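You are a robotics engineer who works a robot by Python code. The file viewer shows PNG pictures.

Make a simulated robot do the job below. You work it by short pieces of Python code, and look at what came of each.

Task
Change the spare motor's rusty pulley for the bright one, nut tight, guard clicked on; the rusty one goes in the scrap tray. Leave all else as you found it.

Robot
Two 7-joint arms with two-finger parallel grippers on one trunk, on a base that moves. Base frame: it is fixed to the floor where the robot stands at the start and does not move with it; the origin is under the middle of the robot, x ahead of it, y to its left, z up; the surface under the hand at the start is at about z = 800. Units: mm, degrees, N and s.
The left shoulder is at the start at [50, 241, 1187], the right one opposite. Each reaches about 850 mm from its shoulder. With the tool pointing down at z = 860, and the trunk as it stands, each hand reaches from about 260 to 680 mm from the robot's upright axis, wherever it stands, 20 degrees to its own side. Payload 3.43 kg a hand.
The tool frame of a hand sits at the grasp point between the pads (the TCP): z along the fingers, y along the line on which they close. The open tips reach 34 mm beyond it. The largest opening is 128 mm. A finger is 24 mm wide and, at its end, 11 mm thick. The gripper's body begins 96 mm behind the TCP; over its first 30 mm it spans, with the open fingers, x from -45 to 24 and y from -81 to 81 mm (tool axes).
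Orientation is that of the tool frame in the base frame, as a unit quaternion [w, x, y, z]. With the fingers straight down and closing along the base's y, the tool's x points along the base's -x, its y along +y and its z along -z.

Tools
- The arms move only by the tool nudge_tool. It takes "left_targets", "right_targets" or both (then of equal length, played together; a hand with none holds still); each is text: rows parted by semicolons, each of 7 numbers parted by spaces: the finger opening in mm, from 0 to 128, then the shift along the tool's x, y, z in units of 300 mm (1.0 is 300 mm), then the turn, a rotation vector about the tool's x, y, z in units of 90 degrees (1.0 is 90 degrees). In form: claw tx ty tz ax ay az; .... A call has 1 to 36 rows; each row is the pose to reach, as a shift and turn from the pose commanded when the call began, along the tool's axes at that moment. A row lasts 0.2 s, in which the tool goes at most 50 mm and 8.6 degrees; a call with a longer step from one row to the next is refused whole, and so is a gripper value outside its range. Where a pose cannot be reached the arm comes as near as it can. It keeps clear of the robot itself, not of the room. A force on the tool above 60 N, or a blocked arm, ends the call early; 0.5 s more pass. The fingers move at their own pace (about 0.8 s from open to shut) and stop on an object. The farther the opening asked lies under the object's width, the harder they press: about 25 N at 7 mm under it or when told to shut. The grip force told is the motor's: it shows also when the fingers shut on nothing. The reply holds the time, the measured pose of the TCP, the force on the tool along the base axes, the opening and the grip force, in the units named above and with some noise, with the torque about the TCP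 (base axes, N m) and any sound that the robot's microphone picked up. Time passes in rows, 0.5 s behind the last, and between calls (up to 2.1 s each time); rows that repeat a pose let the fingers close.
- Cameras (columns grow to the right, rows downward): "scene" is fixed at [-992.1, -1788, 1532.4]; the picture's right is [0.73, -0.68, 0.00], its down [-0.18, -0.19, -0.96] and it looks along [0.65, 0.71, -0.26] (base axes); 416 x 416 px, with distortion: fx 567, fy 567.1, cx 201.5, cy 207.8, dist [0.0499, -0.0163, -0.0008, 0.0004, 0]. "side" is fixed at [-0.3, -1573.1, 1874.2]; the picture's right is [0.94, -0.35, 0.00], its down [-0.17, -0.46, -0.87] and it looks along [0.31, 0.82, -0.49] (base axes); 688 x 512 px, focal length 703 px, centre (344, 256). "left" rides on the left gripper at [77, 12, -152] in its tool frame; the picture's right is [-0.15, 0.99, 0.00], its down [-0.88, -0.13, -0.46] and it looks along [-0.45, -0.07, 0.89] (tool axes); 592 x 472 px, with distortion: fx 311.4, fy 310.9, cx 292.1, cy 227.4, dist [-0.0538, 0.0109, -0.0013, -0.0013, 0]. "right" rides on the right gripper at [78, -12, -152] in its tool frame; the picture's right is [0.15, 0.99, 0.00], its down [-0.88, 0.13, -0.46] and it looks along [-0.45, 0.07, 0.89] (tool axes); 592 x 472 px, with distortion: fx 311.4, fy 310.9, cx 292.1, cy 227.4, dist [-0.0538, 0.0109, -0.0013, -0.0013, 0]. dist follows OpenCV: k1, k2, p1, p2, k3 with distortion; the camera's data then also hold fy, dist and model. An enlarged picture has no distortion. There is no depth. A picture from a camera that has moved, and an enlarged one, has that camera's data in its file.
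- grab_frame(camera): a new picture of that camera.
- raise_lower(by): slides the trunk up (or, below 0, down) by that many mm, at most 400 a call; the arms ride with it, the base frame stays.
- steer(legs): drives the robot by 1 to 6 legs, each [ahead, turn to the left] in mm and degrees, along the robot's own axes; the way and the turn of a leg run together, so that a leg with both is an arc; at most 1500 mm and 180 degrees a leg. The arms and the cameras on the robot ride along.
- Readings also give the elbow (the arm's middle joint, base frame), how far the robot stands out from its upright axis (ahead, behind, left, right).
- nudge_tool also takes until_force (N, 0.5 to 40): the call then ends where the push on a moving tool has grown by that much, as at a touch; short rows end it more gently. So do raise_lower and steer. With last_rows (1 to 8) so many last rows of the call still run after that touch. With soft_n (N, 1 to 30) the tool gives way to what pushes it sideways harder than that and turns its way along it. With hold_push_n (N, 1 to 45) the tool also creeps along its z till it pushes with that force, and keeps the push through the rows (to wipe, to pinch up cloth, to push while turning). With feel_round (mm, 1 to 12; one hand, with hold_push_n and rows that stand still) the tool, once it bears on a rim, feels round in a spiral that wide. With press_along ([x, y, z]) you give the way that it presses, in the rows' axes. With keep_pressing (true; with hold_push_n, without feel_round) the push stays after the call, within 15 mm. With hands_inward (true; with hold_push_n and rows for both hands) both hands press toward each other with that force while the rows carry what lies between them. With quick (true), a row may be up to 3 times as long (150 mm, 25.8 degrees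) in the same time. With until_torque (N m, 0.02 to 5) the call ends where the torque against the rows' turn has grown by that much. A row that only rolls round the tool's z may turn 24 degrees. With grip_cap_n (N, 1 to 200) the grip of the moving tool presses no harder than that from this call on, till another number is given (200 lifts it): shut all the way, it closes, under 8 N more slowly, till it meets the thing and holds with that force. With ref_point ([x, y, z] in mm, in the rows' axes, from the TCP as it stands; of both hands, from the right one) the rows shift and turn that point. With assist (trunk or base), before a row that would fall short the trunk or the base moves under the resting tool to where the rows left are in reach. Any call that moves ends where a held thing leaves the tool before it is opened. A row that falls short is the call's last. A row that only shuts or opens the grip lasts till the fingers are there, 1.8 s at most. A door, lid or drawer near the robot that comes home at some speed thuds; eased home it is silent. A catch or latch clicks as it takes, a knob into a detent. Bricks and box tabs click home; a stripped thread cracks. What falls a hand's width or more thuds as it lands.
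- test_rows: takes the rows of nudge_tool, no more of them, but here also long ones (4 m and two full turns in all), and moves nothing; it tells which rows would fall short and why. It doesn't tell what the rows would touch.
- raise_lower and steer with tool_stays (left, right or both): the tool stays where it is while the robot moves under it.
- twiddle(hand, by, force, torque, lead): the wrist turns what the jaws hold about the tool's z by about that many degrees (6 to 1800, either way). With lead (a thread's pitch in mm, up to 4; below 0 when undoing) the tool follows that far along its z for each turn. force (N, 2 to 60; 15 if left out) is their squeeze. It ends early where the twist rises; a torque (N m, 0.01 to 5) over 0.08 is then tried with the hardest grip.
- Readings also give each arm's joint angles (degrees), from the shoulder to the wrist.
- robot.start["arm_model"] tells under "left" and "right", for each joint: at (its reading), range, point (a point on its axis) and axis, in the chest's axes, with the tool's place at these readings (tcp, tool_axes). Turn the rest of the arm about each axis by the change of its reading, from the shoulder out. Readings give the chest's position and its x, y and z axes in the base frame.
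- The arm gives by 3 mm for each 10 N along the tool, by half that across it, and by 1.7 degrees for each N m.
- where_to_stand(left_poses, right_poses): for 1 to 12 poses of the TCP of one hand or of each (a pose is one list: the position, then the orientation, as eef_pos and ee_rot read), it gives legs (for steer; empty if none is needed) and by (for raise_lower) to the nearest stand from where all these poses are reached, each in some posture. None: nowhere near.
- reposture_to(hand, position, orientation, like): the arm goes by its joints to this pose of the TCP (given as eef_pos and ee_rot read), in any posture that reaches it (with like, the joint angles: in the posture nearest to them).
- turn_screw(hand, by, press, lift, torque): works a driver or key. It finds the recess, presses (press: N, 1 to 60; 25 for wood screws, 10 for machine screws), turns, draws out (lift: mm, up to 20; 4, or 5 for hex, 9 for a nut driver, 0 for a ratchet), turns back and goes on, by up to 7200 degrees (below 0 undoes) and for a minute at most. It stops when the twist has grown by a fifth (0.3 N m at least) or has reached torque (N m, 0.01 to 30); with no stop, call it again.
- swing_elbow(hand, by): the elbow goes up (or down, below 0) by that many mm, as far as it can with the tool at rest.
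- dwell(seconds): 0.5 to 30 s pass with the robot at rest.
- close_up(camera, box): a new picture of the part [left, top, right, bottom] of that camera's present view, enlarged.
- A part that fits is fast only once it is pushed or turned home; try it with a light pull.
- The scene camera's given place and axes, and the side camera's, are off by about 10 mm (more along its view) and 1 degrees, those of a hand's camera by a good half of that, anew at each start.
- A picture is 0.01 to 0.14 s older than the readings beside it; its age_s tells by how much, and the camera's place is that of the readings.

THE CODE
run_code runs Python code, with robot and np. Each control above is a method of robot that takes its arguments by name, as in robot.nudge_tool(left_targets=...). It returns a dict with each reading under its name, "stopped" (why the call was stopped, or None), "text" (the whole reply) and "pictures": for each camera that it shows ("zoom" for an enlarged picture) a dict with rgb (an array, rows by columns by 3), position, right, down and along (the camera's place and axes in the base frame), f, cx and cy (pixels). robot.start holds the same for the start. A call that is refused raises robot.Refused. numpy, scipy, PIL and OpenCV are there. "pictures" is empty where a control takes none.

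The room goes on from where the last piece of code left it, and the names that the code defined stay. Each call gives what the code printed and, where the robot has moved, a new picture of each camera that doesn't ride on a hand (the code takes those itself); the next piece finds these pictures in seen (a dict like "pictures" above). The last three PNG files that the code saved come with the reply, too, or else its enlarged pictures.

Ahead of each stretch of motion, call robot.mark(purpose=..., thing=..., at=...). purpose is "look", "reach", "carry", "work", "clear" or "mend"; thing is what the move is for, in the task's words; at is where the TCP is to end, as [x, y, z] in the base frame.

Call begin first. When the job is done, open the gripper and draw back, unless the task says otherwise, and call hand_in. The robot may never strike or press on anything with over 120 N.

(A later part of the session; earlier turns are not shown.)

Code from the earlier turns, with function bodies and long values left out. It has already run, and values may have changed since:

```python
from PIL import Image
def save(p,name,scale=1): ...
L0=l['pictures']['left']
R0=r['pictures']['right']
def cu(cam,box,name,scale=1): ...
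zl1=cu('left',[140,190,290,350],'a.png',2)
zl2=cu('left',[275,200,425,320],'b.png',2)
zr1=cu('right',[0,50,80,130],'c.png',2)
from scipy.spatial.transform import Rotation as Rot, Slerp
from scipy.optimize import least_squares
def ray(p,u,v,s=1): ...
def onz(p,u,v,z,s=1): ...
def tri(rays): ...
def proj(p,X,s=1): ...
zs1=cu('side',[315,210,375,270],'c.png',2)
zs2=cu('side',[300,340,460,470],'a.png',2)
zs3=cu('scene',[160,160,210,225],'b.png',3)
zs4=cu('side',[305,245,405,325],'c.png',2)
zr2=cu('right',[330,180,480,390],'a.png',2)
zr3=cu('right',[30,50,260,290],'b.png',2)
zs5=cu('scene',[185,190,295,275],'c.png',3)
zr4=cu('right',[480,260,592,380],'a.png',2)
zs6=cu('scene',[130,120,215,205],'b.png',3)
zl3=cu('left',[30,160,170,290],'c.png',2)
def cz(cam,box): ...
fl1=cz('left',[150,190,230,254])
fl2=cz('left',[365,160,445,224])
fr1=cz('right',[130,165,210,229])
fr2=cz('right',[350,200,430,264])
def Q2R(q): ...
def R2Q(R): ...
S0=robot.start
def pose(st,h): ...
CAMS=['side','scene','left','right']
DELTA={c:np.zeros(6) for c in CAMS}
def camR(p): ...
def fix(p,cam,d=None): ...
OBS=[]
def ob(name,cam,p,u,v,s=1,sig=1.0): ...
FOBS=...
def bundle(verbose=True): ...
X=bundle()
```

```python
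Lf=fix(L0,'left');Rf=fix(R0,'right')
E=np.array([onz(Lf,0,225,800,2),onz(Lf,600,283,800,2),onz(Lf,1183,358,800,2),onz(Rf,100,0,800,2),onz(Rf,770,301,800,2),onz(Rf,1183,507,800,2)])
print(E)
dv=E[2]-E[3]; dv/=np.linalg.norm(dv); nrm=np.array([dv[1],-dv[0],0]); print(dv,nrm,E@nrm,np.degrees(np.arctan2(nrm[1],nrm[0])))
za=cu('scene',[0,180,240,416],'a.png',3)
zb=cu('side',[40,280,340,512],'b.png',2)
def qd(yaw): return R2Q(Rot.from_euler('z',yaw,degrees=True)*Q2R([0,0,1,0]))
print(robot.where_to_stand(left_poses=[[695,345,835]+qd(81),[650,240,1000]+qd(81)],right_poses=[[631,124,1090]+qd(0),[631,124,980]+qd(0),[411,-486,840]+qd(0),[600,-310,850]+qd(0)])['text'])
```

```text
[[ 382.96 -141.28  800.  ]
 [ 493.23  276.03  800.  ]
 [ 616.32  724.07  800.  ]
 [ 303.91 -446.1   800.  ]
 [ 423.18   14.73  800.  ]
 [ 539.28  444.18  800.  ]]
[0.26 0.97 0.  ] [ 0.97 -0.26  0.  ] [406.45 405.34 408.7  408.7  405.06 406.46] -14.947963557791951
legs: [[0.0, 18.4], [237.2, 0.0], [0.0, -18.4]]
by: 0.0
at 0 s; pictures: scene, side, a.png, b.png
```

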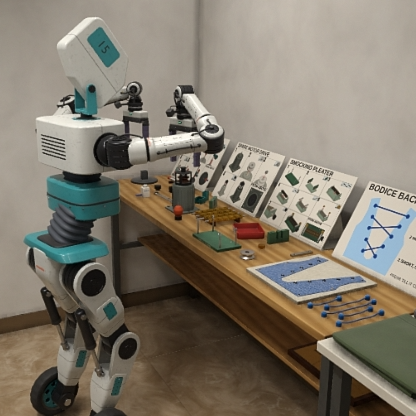

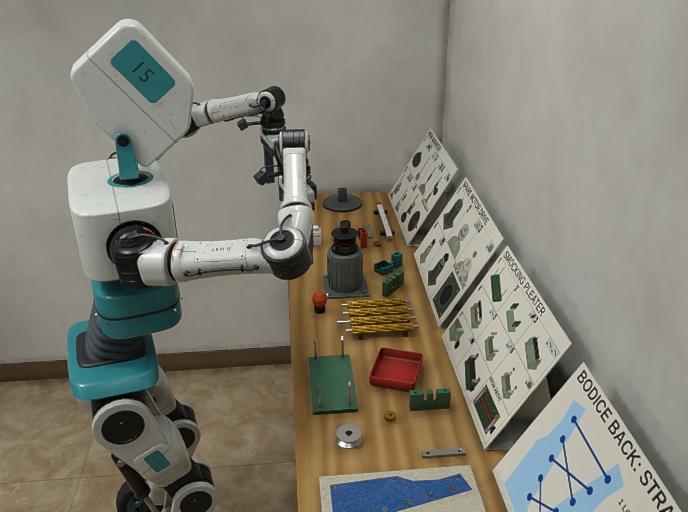

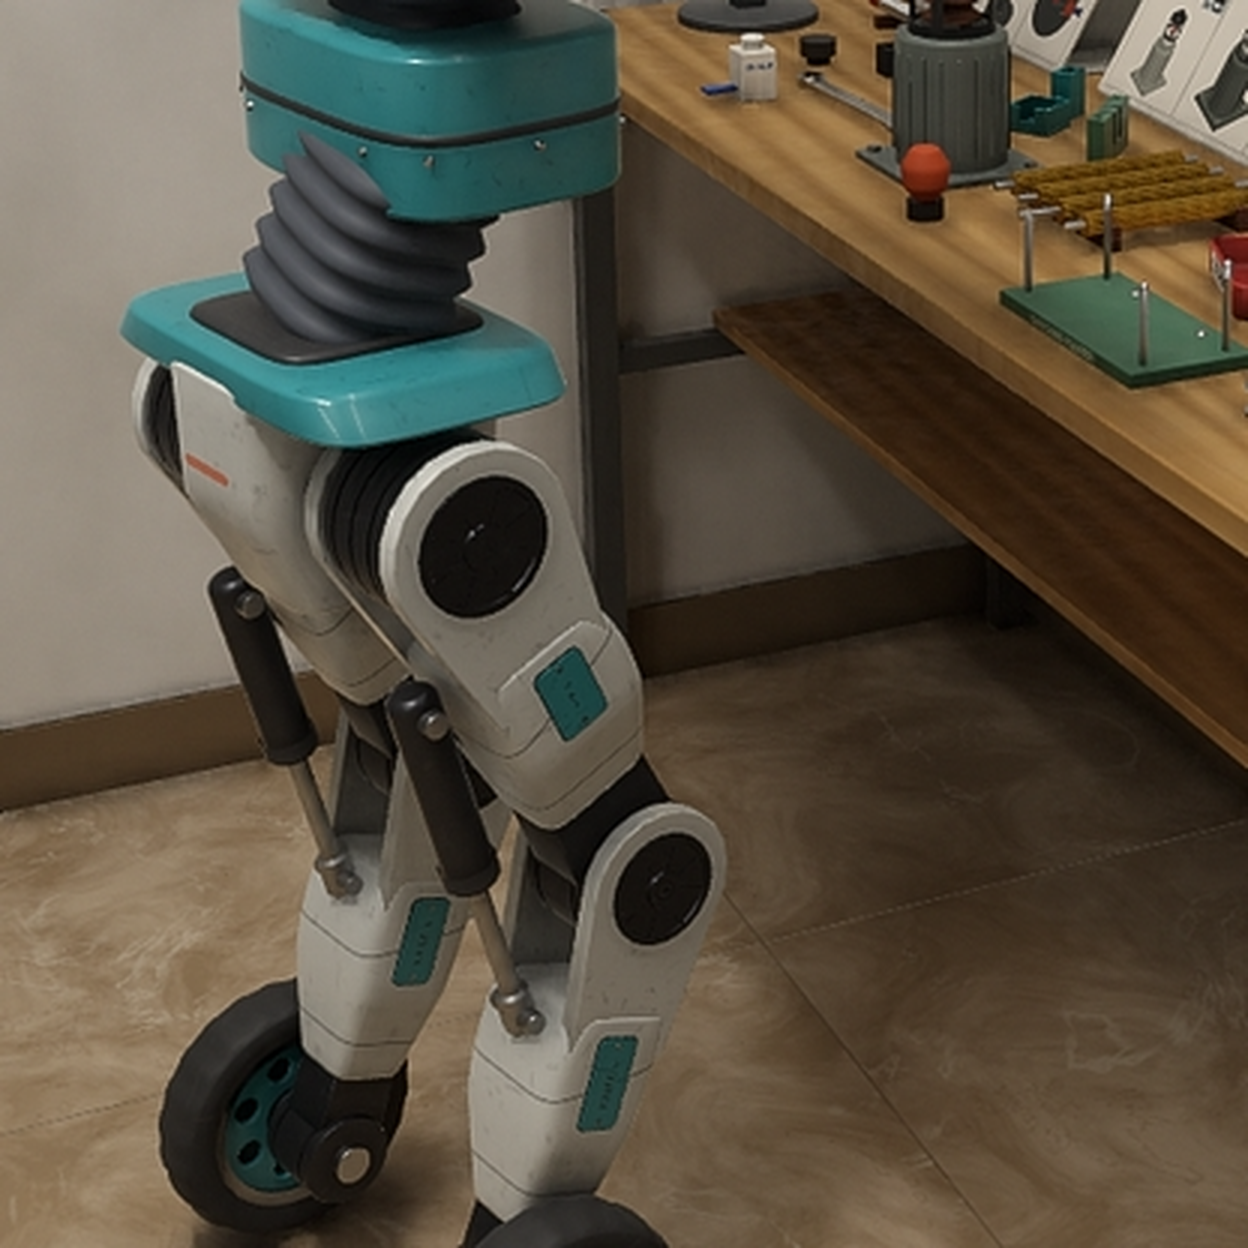

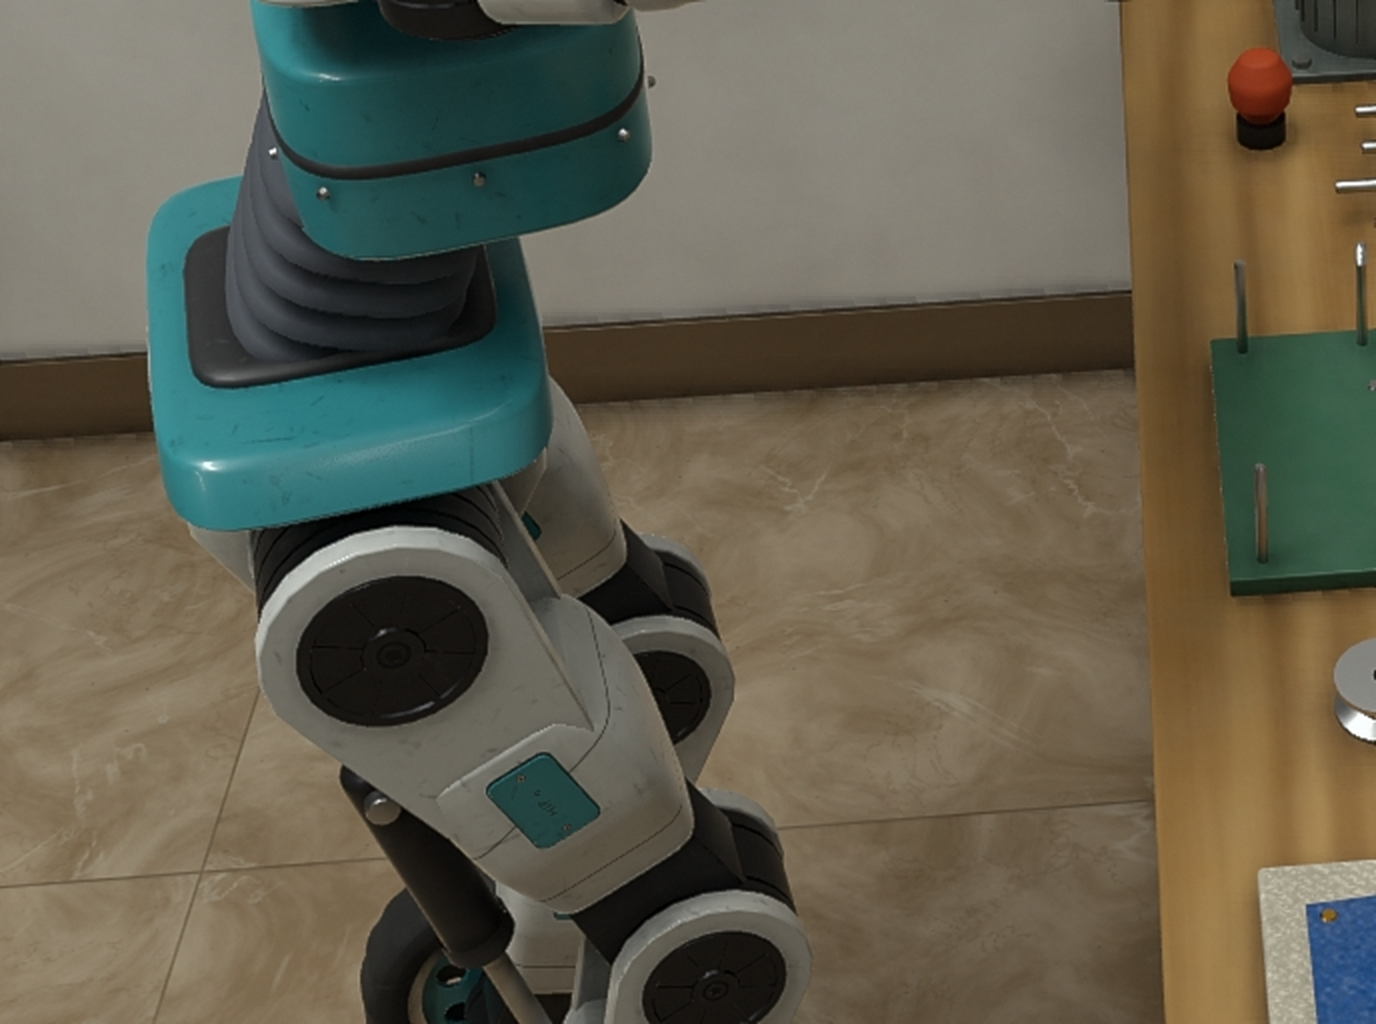

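```python
AM=S0['arm_model']
def fk(h,q):
    m=AM[h]; T=np.eye(4); pts=[]
    for i in range(7):
        a=np.array(m['axis'][i]);a=a/np.linalg.norm(a);p=np.array(m['point'][i])
        pts.append(T[:3,:3]@p+T[:3,3])
        R=Rot.from_rotvec(a*np.radians(q[i]-m['at'][i])).as_matrix(); M=np.eye(4);M[:3,:3]=R;M[:3,3]=p-R@p; T=T@M
    return T[:3,:3]@np.array(m['tcp'])+T[:3,3], Rot.from_matrix(T[:3,:3]@np.array(m['tool_axes']).T),pts
def Rd(yaw): return Rot.from_euler('z',yaw,degrees=True)*Q2R([0,0,1,0])
def ik(h,P,R,base,q0=None):
    bx,by,hd,cz_=base; Rb=Rot.from_euler('z',hd,degrees=True)
    Pc=Rb.inv().apply(np.array(P)-[bx,by,cz_]); Rc=Rb.inv()*R
    q0=np.array(AM[h]['at'] if q0 is None else q0); rg=np.array(AM[h]['range'])
    def r(q):
        p,R_,_=fk(h,q); return np.concatenate([p-Pc,np.degrees((R_*Rc.inv()).as_rotvec())*4,(q-q0)*0.01])
    s=least_squares(r,np.clip(q0,rg[:,0]+.1,rg[:,1]-.1),bounds=(rg[:,0],rg[:,1]))
    return s.x.round(0),round(float(np.linalg.norm(s.fun[:6])),1),(Rb.apply(fk(h,s.x)[2][3])+[bx,by,cz_]).round(0)
for base in [(230,0,0,1188),(235,20,10,1188),(240,40,18,1188)]:
    print(base)
    for h,P,yw in [('left',[695,365,836],81),('left',[650,250,1030],81),('left',[560,230,1000],125),('left',[720,215,1000],45),('right',[631,124,1090],0),('right',[631,124,975],0),('right',[631,124,1000],45),('right',[411,-486,840],0),('right',[600,-310,850],0),('right',[480,-110,900],0),('right',[500,120,836],0)]:
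        print(' ',h,P,yw,*ik(h,P,Rd(yw),base))
sc=fix(za,'scene'); sd=fix(zb,'side')
print('knee',tri([ray(sc,663,887,3),ray(sd,714,990,2)]),'hip',tri([ray(sc,483,546,3),ray(sd,393,654,2)]))
for z_ in (350,400,450,500): print('shelf',z_,onz(sc,712,310,z_,3),onz(sc,712,310,z_,3)@nrm,onz(sc,712,310,z_,3)@dv,onz(sc,1247,740,z_,3)@nrm)
print(onz(fix(seen['side'],'side'),318,196,800)@dv)
```

```text
(230, 0, 0, 1188)
  left [695, 365, 836] 81 [ 81.  61. -99.  93. -95.  73. -66.] 0.0 [ 443.  504. 1159.]
  left [650, 250, 1030] 81 [105.  56. -93. 111. -79.  95. -43.] 0.0 [ 466.  486. 1235.]
  left [560, 230, 1000] 125 [105.  62. -96. 132. -80.  91.  15.] 0.0 [ 439.  505. 1228.]
  left [720, 215, 1000] 45 [ 98.  43. -93.  95. -84.  92. -83.] 0.0 [ 518.  438. 1221.]
  right [631, 124, 1090] 0 [ 99. -12. -74.  69. -86. 106. -97.] 0.0 [ 575. -159. 1241.]
  right [631, 124, 975] 0 [ 87. -10. -82.  75. -96.  98. -96.] 0.0 [ 582. -170. 1173.]
  right [631, 124, 1000] 45 [  90.  -10.  -80.   75.  -93.   99. -141.] 0.0 [ 582. -169. 1189.]
  right [411, -486, 840] 0 [  74.  119. -106.  129. -103.   62. -168.] 0.0 [ 149. -521. 1219.]
  right [600, -310, 850] 0 [  68.   70.  -85.  119. -104.   80. -130.] 0.0 [ 397. -525. 1142.]
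  right [480, -110, 900] 0 [  68.   35.  -84.  140. -106.   99.  -77.] 0.0 [ 527. -404. 1092.]
  right [500, 120, 836] 0 [  67.   -9.  -94.   96. -112.   92.  -75.] 0.0 [ 560. -175. 1070.]
(235, 20, 10, 1188)
  left [695, 365, 836] 81 [ 80.  44. -96.  85. -96.  76. -67.] 0.0 [ 438.  503. 1145.]
  left [650, 250, 1030] 81 [104.  38. -93. 102. -78.  93. -45.] 0.0 [ 458.  481. 1248.]
  left [560, 230, 1000] 125 [105.  44. -97. 124. -79.  87.  14.] 0.0 [ 434.  503. 1247.]
  left [720, 215, 1000] 45 [ 97.  25. -92.  83. -83.  92. -87.] 0.0 [ 506.  426. 1225.]
  right [631, 124, 1090] 0 [ 97.   5. -73.  86. -84. 108. -86.] 0.0 [ 630. -161. 1230.]
  right [631, 124, 975] 0 [ 84.   7. -79.  92. -96. 100. -86.] 0.0 [ 633. -172. 1160.]
  right [631, 124, 1000] 45 [  87.    7.  -78.   92.  -92.  101. -130.] 0.0 [ 634. -171. 1177.]
  right [411, -486, 840] 0 [  24.  129.  -93.  127.  -90.   22. -172.] 4.7 [ 296. -471. 1352.]
  right [600, -310, 850] 0 [  70.   90.  -92.  127. -104.   72. -131.] 0.0 [ 397. -511. 1181.]
  right [480, -110, 900] 0 [  85.   47. -101.  144.  -99.   86.  -72.] 25.8 [ 584. -380. 1165.]
  right [500, 120, 836] 0 [  65.    4.  -91.  108. -115.   95.  -66.] 0.0 [ 603. -162. 1055.]
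(240, 40, 18, 1188)
  left [695, 365, 836] 81 [ 80.  29. -96.  77. -96.  78. -68.] 0.0 [ 433.  498. 1138.]
  left [650, 250, 1030] 81 [103.  24. -93.  94. -78.  91. -47.] 0.0 [ 450.  474. 1254.]
  left [560, 230, 1000] 125 [105.  30. -97. 117. -78.  85.  12.] 0.0 [ 427.  499. 1258.]
  left [720, 215, 1000] 45 [ 97.  10. -92.  73. -83.  91. -90.] 0.0 [ 494.  413. 1226.]
  right [631, 124, 1090] 0 [ 95.  18. -71. 100. -81. 110. -78.] 0.0 [ 670. -156. 1223.]
  right [631, 124, 975] 0 [ 82.  20. -77. 105. -95. 102. -78.] 0.0 [ 671. -168. 1152.]
  right [631, 124, 1000] 45 [  85.   20.  -76.  105.  -91.  103. -123.] 0.0 [ 672. -166. 1168.]
  right [411, -486, 840] 0 [  14.  131. -105.  125.  -90.    3. -172.] 17.6 [ 390. -425. 1369.]
  right [600, -310, 850] 0 [  74.  108. -100.  130. -104.   67. -137.] 0.0 [ 385. -483. 1205.]
  right [480, -110, 900] 0 [  90.   58. -109.  144.  -95.   82.  -76.] 58.7 [ 611. -359. 1182.]
  right [500, 120, 836] 0 [  62.   15.  -89.  119. -117.   97.  -60.] 0.0 [ 636. -147. 1044.]
knee (array([  92.32, -188.14,  427.69]), [0.9, 0.9]) hip (array([ -46.46, -191.18,  734.91]), [0.8, 0.8])
shelf 350 [1013.19 1020.66  350.  ] 715.6292325924461 1247.4679363081889 718.7255143688423
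shelf 400 [927.76 901.7  400.  ] 663.777873376746 1110.4938960964319 666.7429343427978
shelf 450 [842.33 782.74 450.  ] 611.9265141610463 973.5198558846743 614.7603543167533
shelf 500 [756.9  663.77 500.  ] 560.0751549453463 836.5458156729172 562.7777742907087
978.7663867182009
at 0 s; pictures: none, as the robot has not moved
```

```python
LOG=[]; MNT=[]
def show(r,hs=('left','right')):
    global ST
    ST=r; LOG.append({k:v for k,v in r.items() if k!='pictures'})
    known=set(S0.keys())
    print('t',r.get('t'),'stopped:',r['stopped'],'base',r.get('robot x, y, heading'),'chest',r.get('chest position'))
    for h in hs:
        P,R=pose(r,h); e=(R*Q2R([0,0,1,0]).inv()).as_euler('zyx',degrees=True)
        print(' ',h,P,'ypr',e,'F',r[h+'_force'],'T',r[h+'_wrist_torque'],'w',r[h+'_gripper_width'],'gf',r[h+'_gripper_force'],'q',r[h+'_joint angles'])
    for k in r:
        if k not in known: print('  ',k,':',r[k])
    for h in ('left','right'):
        p=robot.grab_frame(camera=h)['pictures'][h]; P,R=pose(r,h)
        MNT.append((h,R.inv().apply(p['position']-P),R.inv()*Rot.from_matrix(camR(p))))
robot.mark(purpose='reach',thing='guard of the spare motor',at=[712,269,1109])
r=robot.steer(legs=[[235,0]]); print(r['text']); show(r)
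L1=robot.grab_frame(camera='left')['pictures']['left']; R1=robot.grab_frame(camera='right')['pictures']['right']
save(L1,'l.png',2); save(R1,'r.png',2)
for m in MNT: print(m[0],m[1],m[2].as_matrix().T.round(4).tolist())
```

```text
t: 2.1
left_eef_pos: [715.0, 267.3, 1108.7]
left_ee_rot: [0.0, 0.0, 1.0, -0.001]
left_force: [0.2, 0.9, -0.3]
left_wrist_torque: [0.0, 0.02, 0.0]
left_gripper_width: 128.1
left_gripper_force: 0.0
left_joint angles: [108.0, 48.0, -86.8, 90.9, -77.3, 106.1, -134.9]
left_elbow: [500.0, 457.2, 1256.6]
right_eef_pos: [658.2, -133.1, 1118.3]
right_ee_rot: [0.0, 0.001, 1.0, 0.0]
right_force: [-1.1, -1.1, -0.1]
right_wrist_torque: [0.01, 0.02, 0.0]
right_gripper_width: 127.9
right_gripper_force: 0.0
right_joint angles: [96.0, 30.8, -66.3, 100.5, -79.2, 115.2, -106.8]
right_elbow: [558.8, -384.5, 1222.6]
trunk travel left (down, up): [-359.0, 42.0]
robot x, y, heading: [235.6, -0.5, -0.0]
stands out: [526.0, 280.0, 522.0, 453.0]
chest position: [236.7, -0.7, 1187.2]
chest axes: [[1.0, -0.0038, -0.0003], [0.0038, 1.0, 0.0], [0.0003, 0.0, 1.0]]
t 2.1 stopped: None base [235.6, -0.5, -0.0] chest [236.7, -0.7, 1187.2]
  left [ 715.   267.3 1108.7] ypr [ 0.    0.   -0.11] F [0.2, 0.9, -0.3] T [0.0, 0.02, 0.0] w 128.1 gf 0.0 q [108.0, 48.0, -86.8, 90.9, -77.3, 106.1, -134.9]
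  right [ 658.2 -133.1 1118.3] ypr [-0.11  0.   -0.  ] F [-1.1, -1.1, -0.1] T [0.01, 0.02, 0.0] w 127.9 gf 0.0 q [96.0, 30.8, -66.3, 100.5, -79.2, 115.2, -106.8]
left [  76.7    11.19 -152.92] [[-0.1485, 0.9889, -0.0027], [-0.8803, -0.1334, -0.4552], [-0.4505, -0.0652, 0.8904]]
right [  79.68  -11.26 -151.1 ] [[0.1433, 0.9897, -0.0018], [-0.8806, 0.1267, -0.4566], [-0.4516, 0.0671, 0.8897]]
at 2 s; pictures: scene, side, l.png, r.png
```

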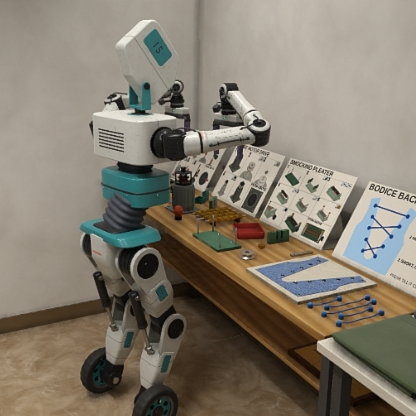

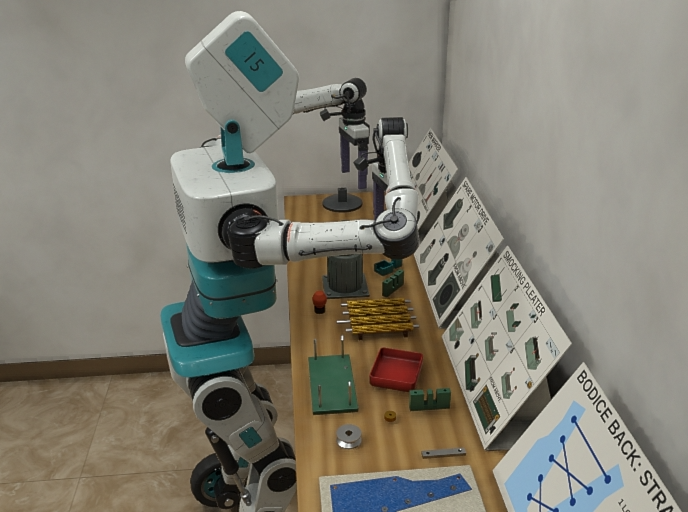

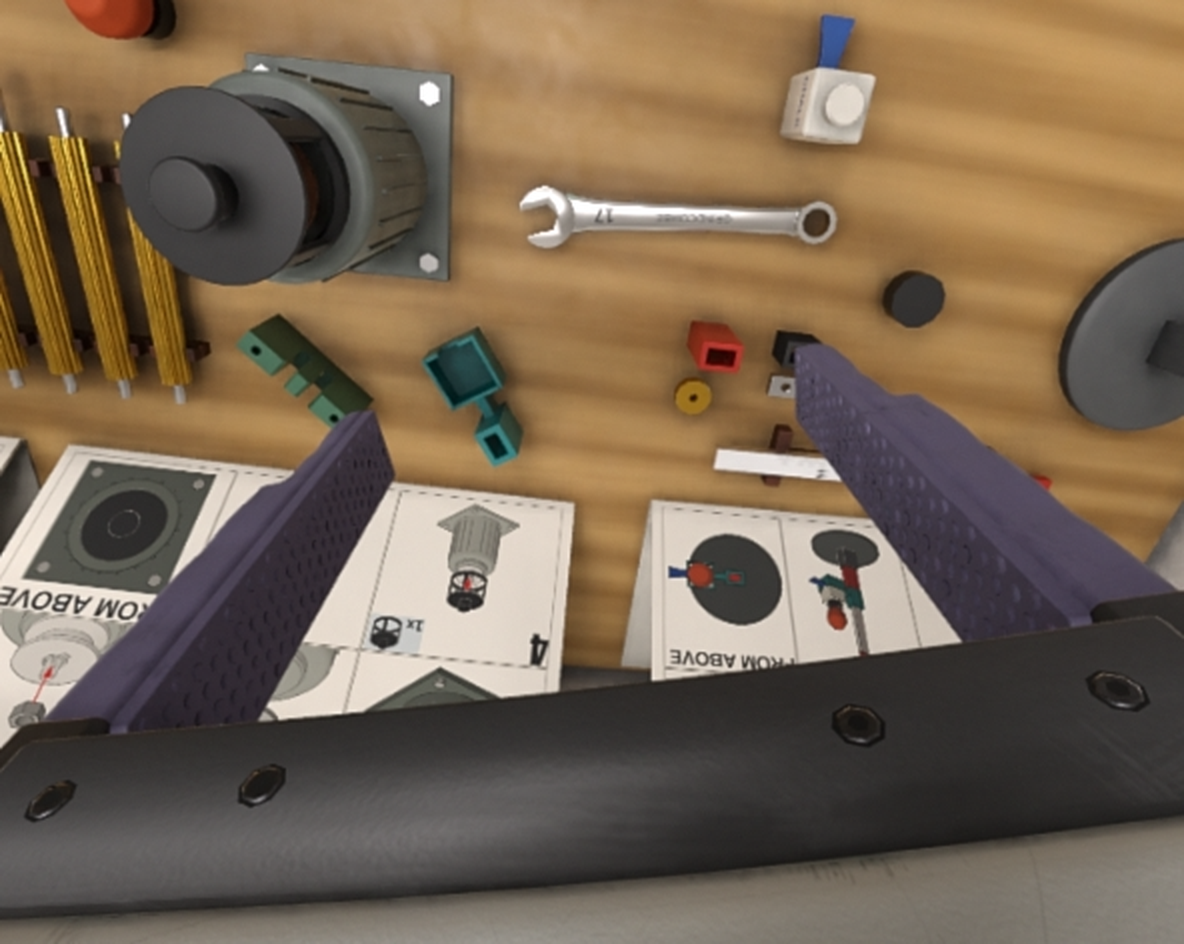

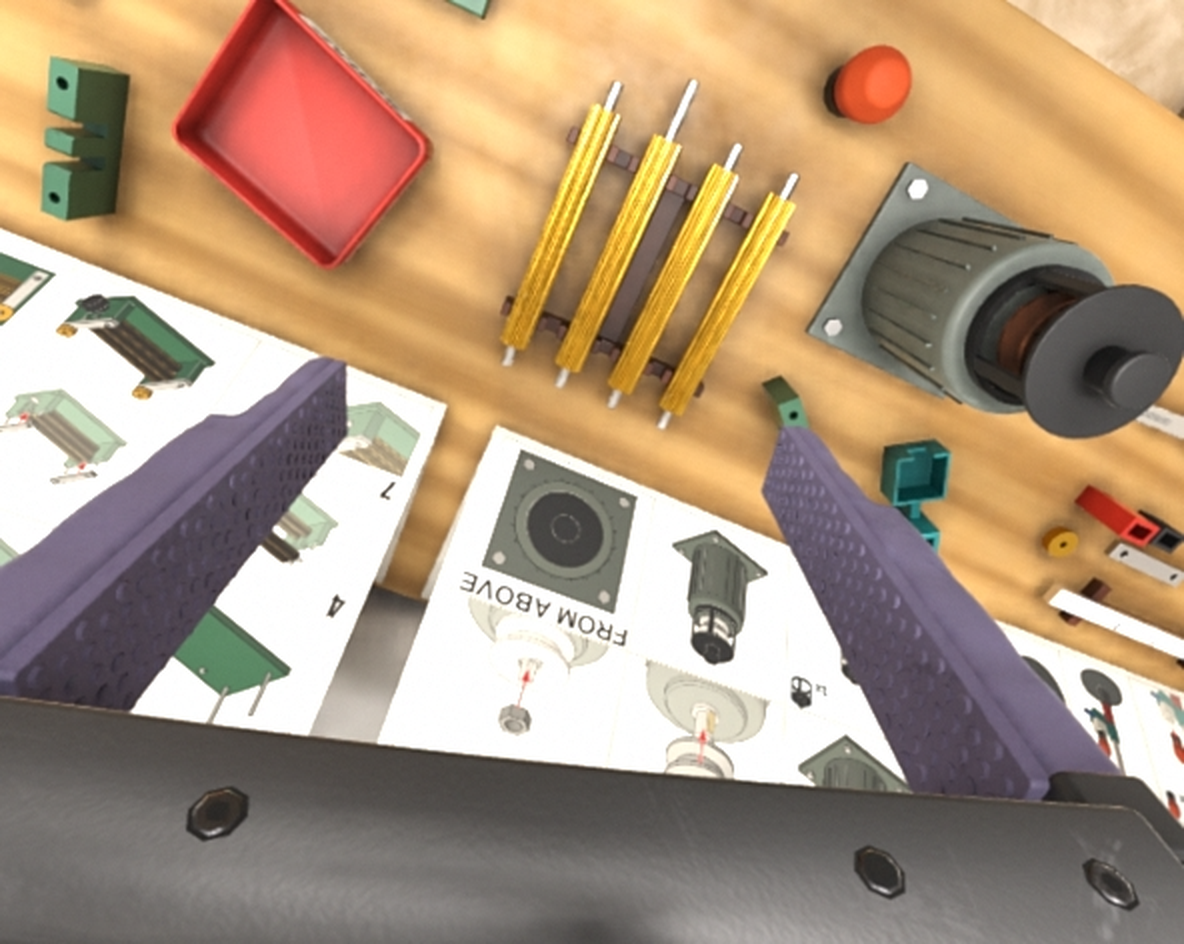

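```python
print(L1['position'],R1['position'],L1['position']-L0['position'],R1['position']-R0['position'])
for a,b in ((L0,L1),(R0,R1)): print(np.degrees(Rot.from_matrix(camR(b)@camR(a).T).as_rotvec()).round(3).tolist())
zl4=cu('left',[50,20,270,235],'a.png',2)
zl5=cu('left',[250,20,480,210],'b.png',2)
zr5=cu('right',[370,75,592,300],'c.png',2)
```

```text
[ 638.3  278.8 1261.6] [ 578.5 -144.2 1269.4] [238.4  -1.7   0.3] [235.5  -1.8  -1.4]
[-0.024, 0.085, -0.239]
[0.069, -0.06, -0.256]
at 2 s; pictures: a.png, b.png, c.png
```

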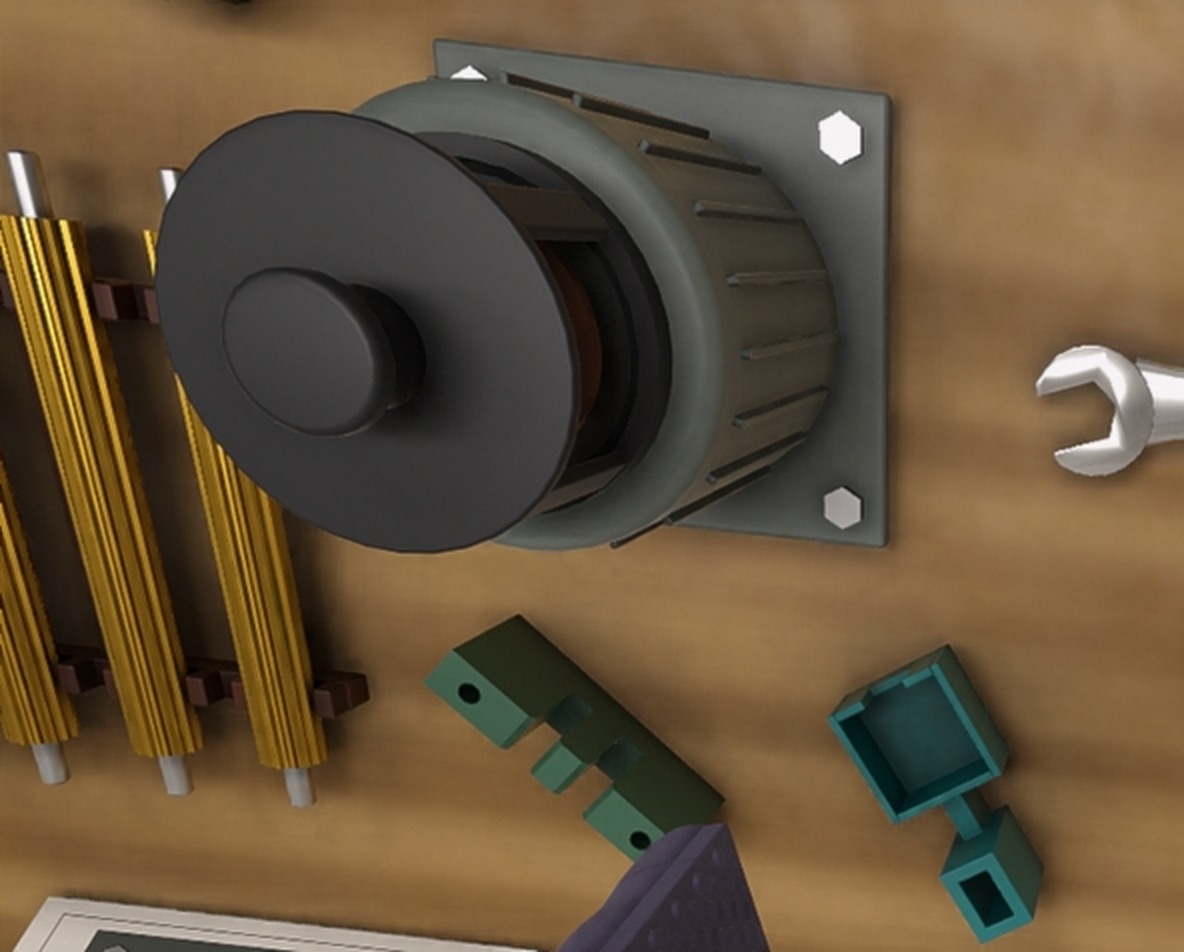

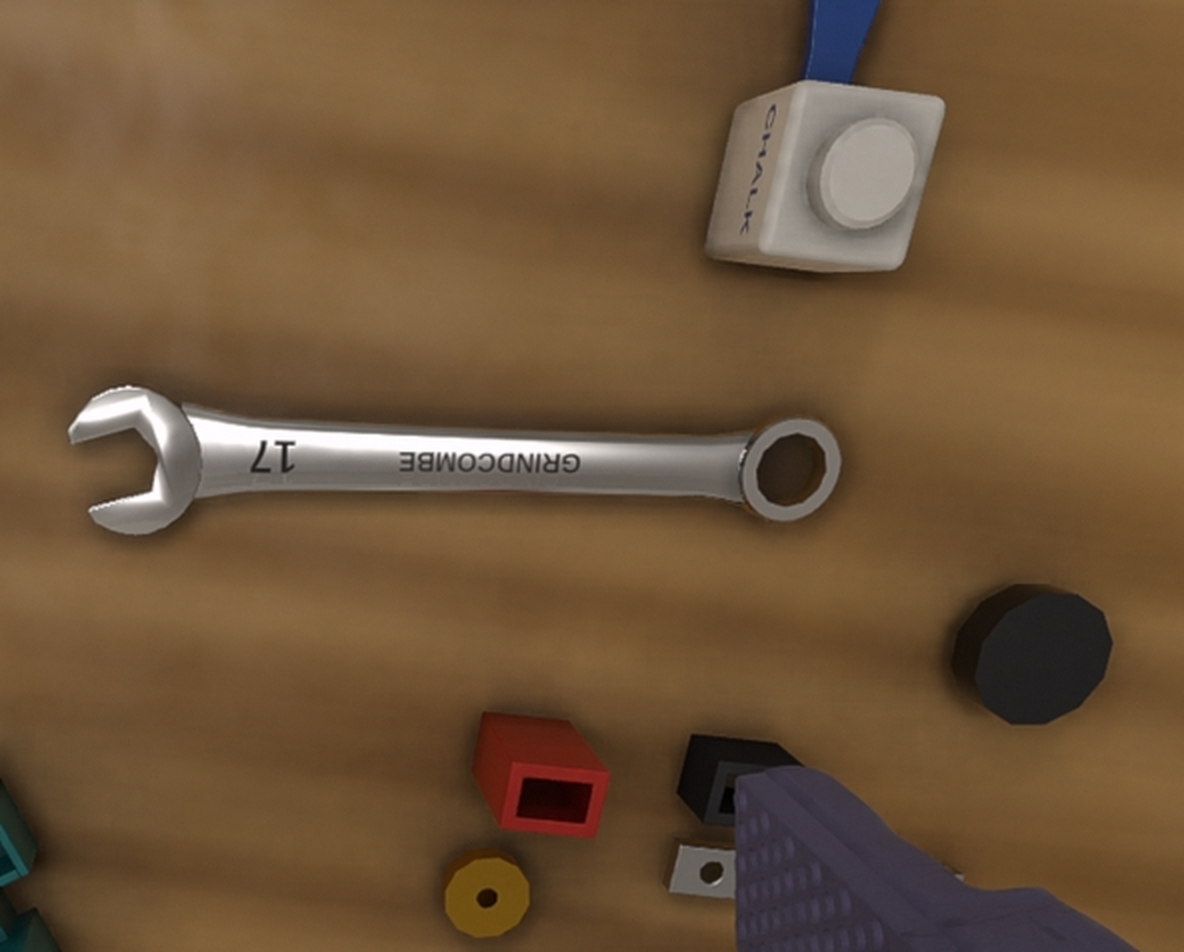

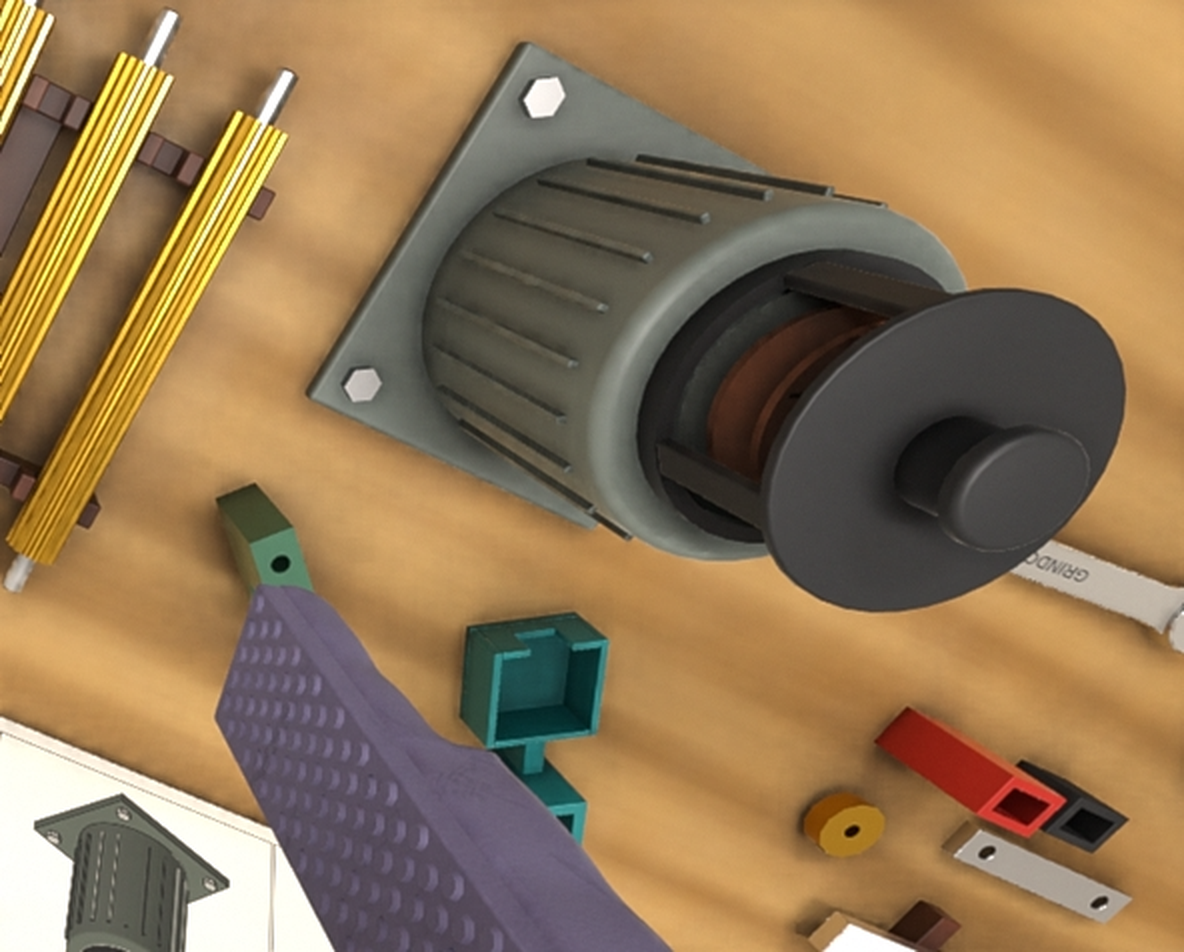

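```python
ob('boltNL','left',zl4,840,137,2);ob('boltFL','left',zl4,842,508,2);ob('boltFL','left',zl1,801,483,2)
ob('g1','left',zl4,469,693,2);ob('g2','left',zl4,640,840,2);ob('teal','left',zl4,987,896,2);ob('knob','left',zl4,300,350,2,3)
ob('chalk','left',zl5,868,171,2);ob('ring','left',zl5,791,470,2);ob('bknob','left',zl5,1044,657,2);ob('redtube','left',zl5,554,800,2);ob('brass1','left',zl5,487,897,2);ob('barh','left',zl5,712,873,2)
ob('boltFR','right',zr5,363,385,2);ob('boltNR','right',zr5,544,97,2);ob('boltNR','side',zs4,356,618,2);ob('g1','right',zr5,281,563,2);ob('brass1','right',zr5,852,831,2);ob('redtube','right',zr5,1022,806,2);ob('barh','right',zr5,988,852,2);ob('knob','right',zr5,1021,490,2,3)
ob('barh2','right',zr5,1100,903,2);ob('barh2','side',zs1,1084,275,2)
ob('g3','right',R1,62,83,2,.6);ob('g4','right',R1,55,198,2,.6);ob('g4','side',zs2,1201,397,2);ob('g4','scene',zs5,1143,590,3)
from scipy.sparse import lil_matrix
VN={}
def vkey(p): return tuple(np.round(p['position'],1))
def fix(p,cam,d=None,vn=None):
    d=(DELTA[cam] if d is None else d)+(VN.get(vkey(p),0) if vn is None else vn)
    M=camR(p); q=dict(p); q['position']=np.array(p['position'])+M@d[:3]
    M2=M@Rot.from_rotvec(np.radians(d[3:])).as_matrix()
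    q['right'],q['down'],q['along']=M2.T; return q
for h,p in (('left',L0),('right',R0)):
    P,R=pose(S0,h); MNT.append((h,R.inv().apply(p['position']-P),R.inv()*Rot.from_matrix(camR(p))))
NOM={'left':np.array([77,12,-152.]),'right':np.array([78,-12,-152.])}
def mount(h):
    ts=[m[1] for m in MNT if m[0]==h]; t=(np.sum(ts,0)+NOM[h]*10)/(len(ts)+10)
    return t,Rot.concatenate([m[2] for m in MNT if m[0]==h]).mean()
def intool(p,h,d=None,mt=None):
    t,R=mount(h) if mt is None else mt; q=dict(p); q['position']=t; q['right'],q['down'],q['along']=R.as_matrix().T
    return fix(q,h,d,np.zeros(6))
def bundle(verbose=True):
    names=sorted({o[0] for o in OBS}); names=[n for n in names if sum(o[0]==n for o in OBS)>1]
    views=sorted({vkey(o[2]) for o in OBS if o[1] in('left','right') and o[0] in names}); nv=len(views)
    X0=[tri([ray(fix(o[2],o[1]),o[3],o[4],o[5]) for o in OBS if o[0]==n])[0] for n in names]
    x0=np.concatenate([np.concatenate([DELTA[c] for c in CAMS]),[12,34,64.5],np.ravel([VN.get(v,np.zeros(6)) for v in views]),np.ravel(X0)])
    mts={h:mount(h) for h in('left','right')}
    O=[o for o in OBS if o[0] in names]
    Ms=np.array([camR(o[2]) for o in O]); Ps=np.array([o[2]['position'] for o in O]); ci=np.array([CAMS.index(o[1]) for o in O]); ni=np.array([names.index(o[0]) for o in O])
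    vi=np.array([views.index(vkey(o[2])) if o[1] in('left','right') else nv for o in O])
    uv=[]
    for o in O:
        q=dict(o[2]); q['right'],q['down'],q['along']=np.eye(3); d=ray(q,o[3],o[4],o[5])[1]; uv.append(d[:2]/d[2])
    uv=np.array(uv); sg=np.array([o[6]*0.7/o[2]['f'] for o in O])
    def res(x,det=False):
        Dm=x[:24].reshape(4,6); D=dict(zip(CAMS,Dm)); w,t,o_=x[24:27]; V=np.vstack([x[27:27+6*nv].reshape(-1,6),np.zeros(6)]); Xm=x[27+6*nv:].reshape(-1,3); lab=[]
        d=Dm[ci]+V[vi]; Xc=np.einsum('nji,nj->ni',Ms,Xm[ni]-Ps)-d[:,:3]; Xc=Rot.from_rotvec(np.radians(d[:,3:])).inv().apply(Xc)
        e=Xc[:,:2]-uv*Xc[:,2:]; r=list((e/np.hypot(sg*Xc[:,2],0.12)[:,None]).ravel())
        if det: lab=[(o[0],o[1],ee.round(2)) for o,ee in zip(O,e)]
        for h,sx,sy,c,p,u,v,s in FOBS:
            Xf=np.array([sx*w,sy*o_,t])
            if c==h: q=intool(p,h,D[c],mts[h])
            else: P,R=pose(S0,h); Xf=P+R.apply(Xf); q=fix(p,c,D[c])
            e=(proj(q,Xf,s)[0]-[u,v])/s
            mm=(Xf-q['position'])@q['along']/q['f']; r+=list(e*mm/(0.25 if c==h else 1.0)); lab.append((h+str((sx,sy)),c,(e*mm).round(2)))
        for c in CAMS:
            s_=np.array([7,7,12,.7,.7,.7]) if c in('side','scene') else np.array([4,4,8,.5,.5,.5]); r+=list(D[c]/s_)
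        r+=[(w-12)/0.7,(t-34)/0.7,(o_-64.5)/0.7]; r+=list((V[:-1]/[.7,.7,.7,.06,.06,.06]).ravel())
        return (lab,D,dict(zip(names,Xm)),V) if det else np.array(r)
    sol=least_squares(res,x0); lab,D,X,V=res(sol.x,True); DELTA.update(D); VN.update(dict(zip(views,V)))
    if verbose:
        print('cost',sol.cost,len(sol.fun),sol.x[24:27])
        for l_ in lab:
            if np.abs(l_[2]).max()>0.6: print(l_)
        for c in CAMS: print(c,D[c])
        print(V[:-1])
    return X
X=bundle()
for n in X: print(n,X[n])
print('axis',(X['boltNL']+X['boltFR']+X['boltFL']+X['boltNR'])/4)
```

```text
cost 26.853673379060474 255 [11.81 33.69 65.37]
('knob', 'scene', array([-0.01, -0.78]))
('chalk', 'scene', array([0.74, 0.61]))
('rl3', 'right', array([ 0.39, -1.18]))
('rl2', 'right', array([ 0.34, -0.69]))
('rl1', 'right', array([ 0.07, -0.84]))
('pc2', 'scene', array([-0.88,  0.55]))
('teal', 'left', array([-0.19,  0.65]))
side [ 5.97  4.04 11.55  1.1  -0.31  0.43]
scene [-5.87  4.81 -3.04 -0.62 -0.31 -0.67]
left [-0.55 -0.79  6.    0.52 -0.31  0.36]
right [ 4.59 -5.26 12.01  0.5   0.52 -0.46]
[[ 0.01  0.17  0.05 -0.01 -0.02  0.03]
 [-0.03 -0.03  0.15 -0.   -0.    0.01]
 [-0.13  0.15 -0.62  0.    0.02 -0.03]
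 [ 0.25 -0.43  0.19  0.02  0.    0.01]]
barh [826.09 403.45 811.09]
barh2 [843.94 468.94 811.21]
bknob [768.56 492.18 828.39]
boltFL [694.25 160.32 814.58]
boltFR [667.01  60.81 814.23]
boltNL [593.66 187.47 814.47]
boltNR [566.75  87.65 814.41]
brass1 [820.93 332.1  817.04]
brass2 [ 520.59 -456.86  814.66]
bright [ 411.05 -485.61  821.14]
chalk [639.25 426.15 862.75]
g1 [726.43  37.51 849.05]
g2 [783.68  74.14 849.09]
g3 [ 587.33 -443.61  847.61]
g4 [ 653.24 -460.87  847.42]
knob [ 630.01  123.69 1002.82]
pc1 [ 363.53 -381.56  811.2 ]
pc2 [ 516.64 -208.42  812.01]
pc3 [ 416.78 -181.37  811.74]
pin1 [ 489.66 -256.61  813.83]
redtube [778.06 347.73 857.65]
ring [708.74 426.08 813.41]
rl1 [572.54  -0.49 823.71]
rl2 [561.81 -41.04 823.69]
rl3 [532.03 -76.58 823.55]
teal [823.73 183.36 847.04]
axis [630.42 124.06 814.42]
at 2 s; pictures: none, as the robot has not moved
```

```python
AX=np.array([630.3,124.0])
def axh(p,cam,u,v,s,ax=None):
    ax=AX if ax is None else ax
    o,d=ray(fix(p,cam),u,v,s); t=((ax-o[:2])@d[:2])/(d[:2]@d[:2]); P=o+t*d; return round(P[2],1), round(float(np.cross(d[:2]/np.linalg.norm(d[:2]),P[:2]-ax)),1)
for n,(u,v) in dict(discL=(429,232),discR=(756,232),capL=(534,146),capR=(650,146),neckL=(546,200),neckR=(638,200),pulL=(478,326),pulR=(706,326),lowL=(479,404),ringL=(429,455),ringR=(756,455),ringtopL=(429,422)).items(): print(n,axh(zs3,'scene',u,v,3))
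f5=fix(zl5,'left'); f2=fix(zl2,'left')
print('7',tri([ray(f5,252,472,2),ray(f2,328,455,2)]),'G',tri([ray(f5,573,463,2),ray(f2,742,449,2),ray(fix(zr4,'right'),446,459,2),ray(fix(zr5,'right'),1080,575,2)]))
zsp=cu('left',[252,84,312,132],'a.png',2)
zn=cu('scene',[171,163,197,189],'b.png',3)
zsp2=cu('scene',[155,180,185,210],'c.png',3)
```

```text
discL (np.float64(980.1), 38.3)
discR (np.float64(980.4), -38.6)
capL (np.float64(1000.7), 13.6)
capR (np.float64(1000.8), -13.6)
neckL (np.float64(987.8), 10.8)
neckR (np.float64(987.8), -10.8)
pulL (np.float64(957.4), 26.8)
pulR (np.float64(957.6), -26.9)
lowL (np.float64(938.6), 26.6)
ringL (np.float64(926.2), 38.5)
ringR (np.float64(926.4), -38.9)
ringtopL (np.float64(934.2), 38.5)
7 (array([686.45, 278.07, 809.52]), [0.0, 0.0]) G (array([698.1 , 366.76, 810.24]), [0.2, 0.1, 0.3, 0.3])
at 2 s; pictures: a.png, b.png, c.png
```

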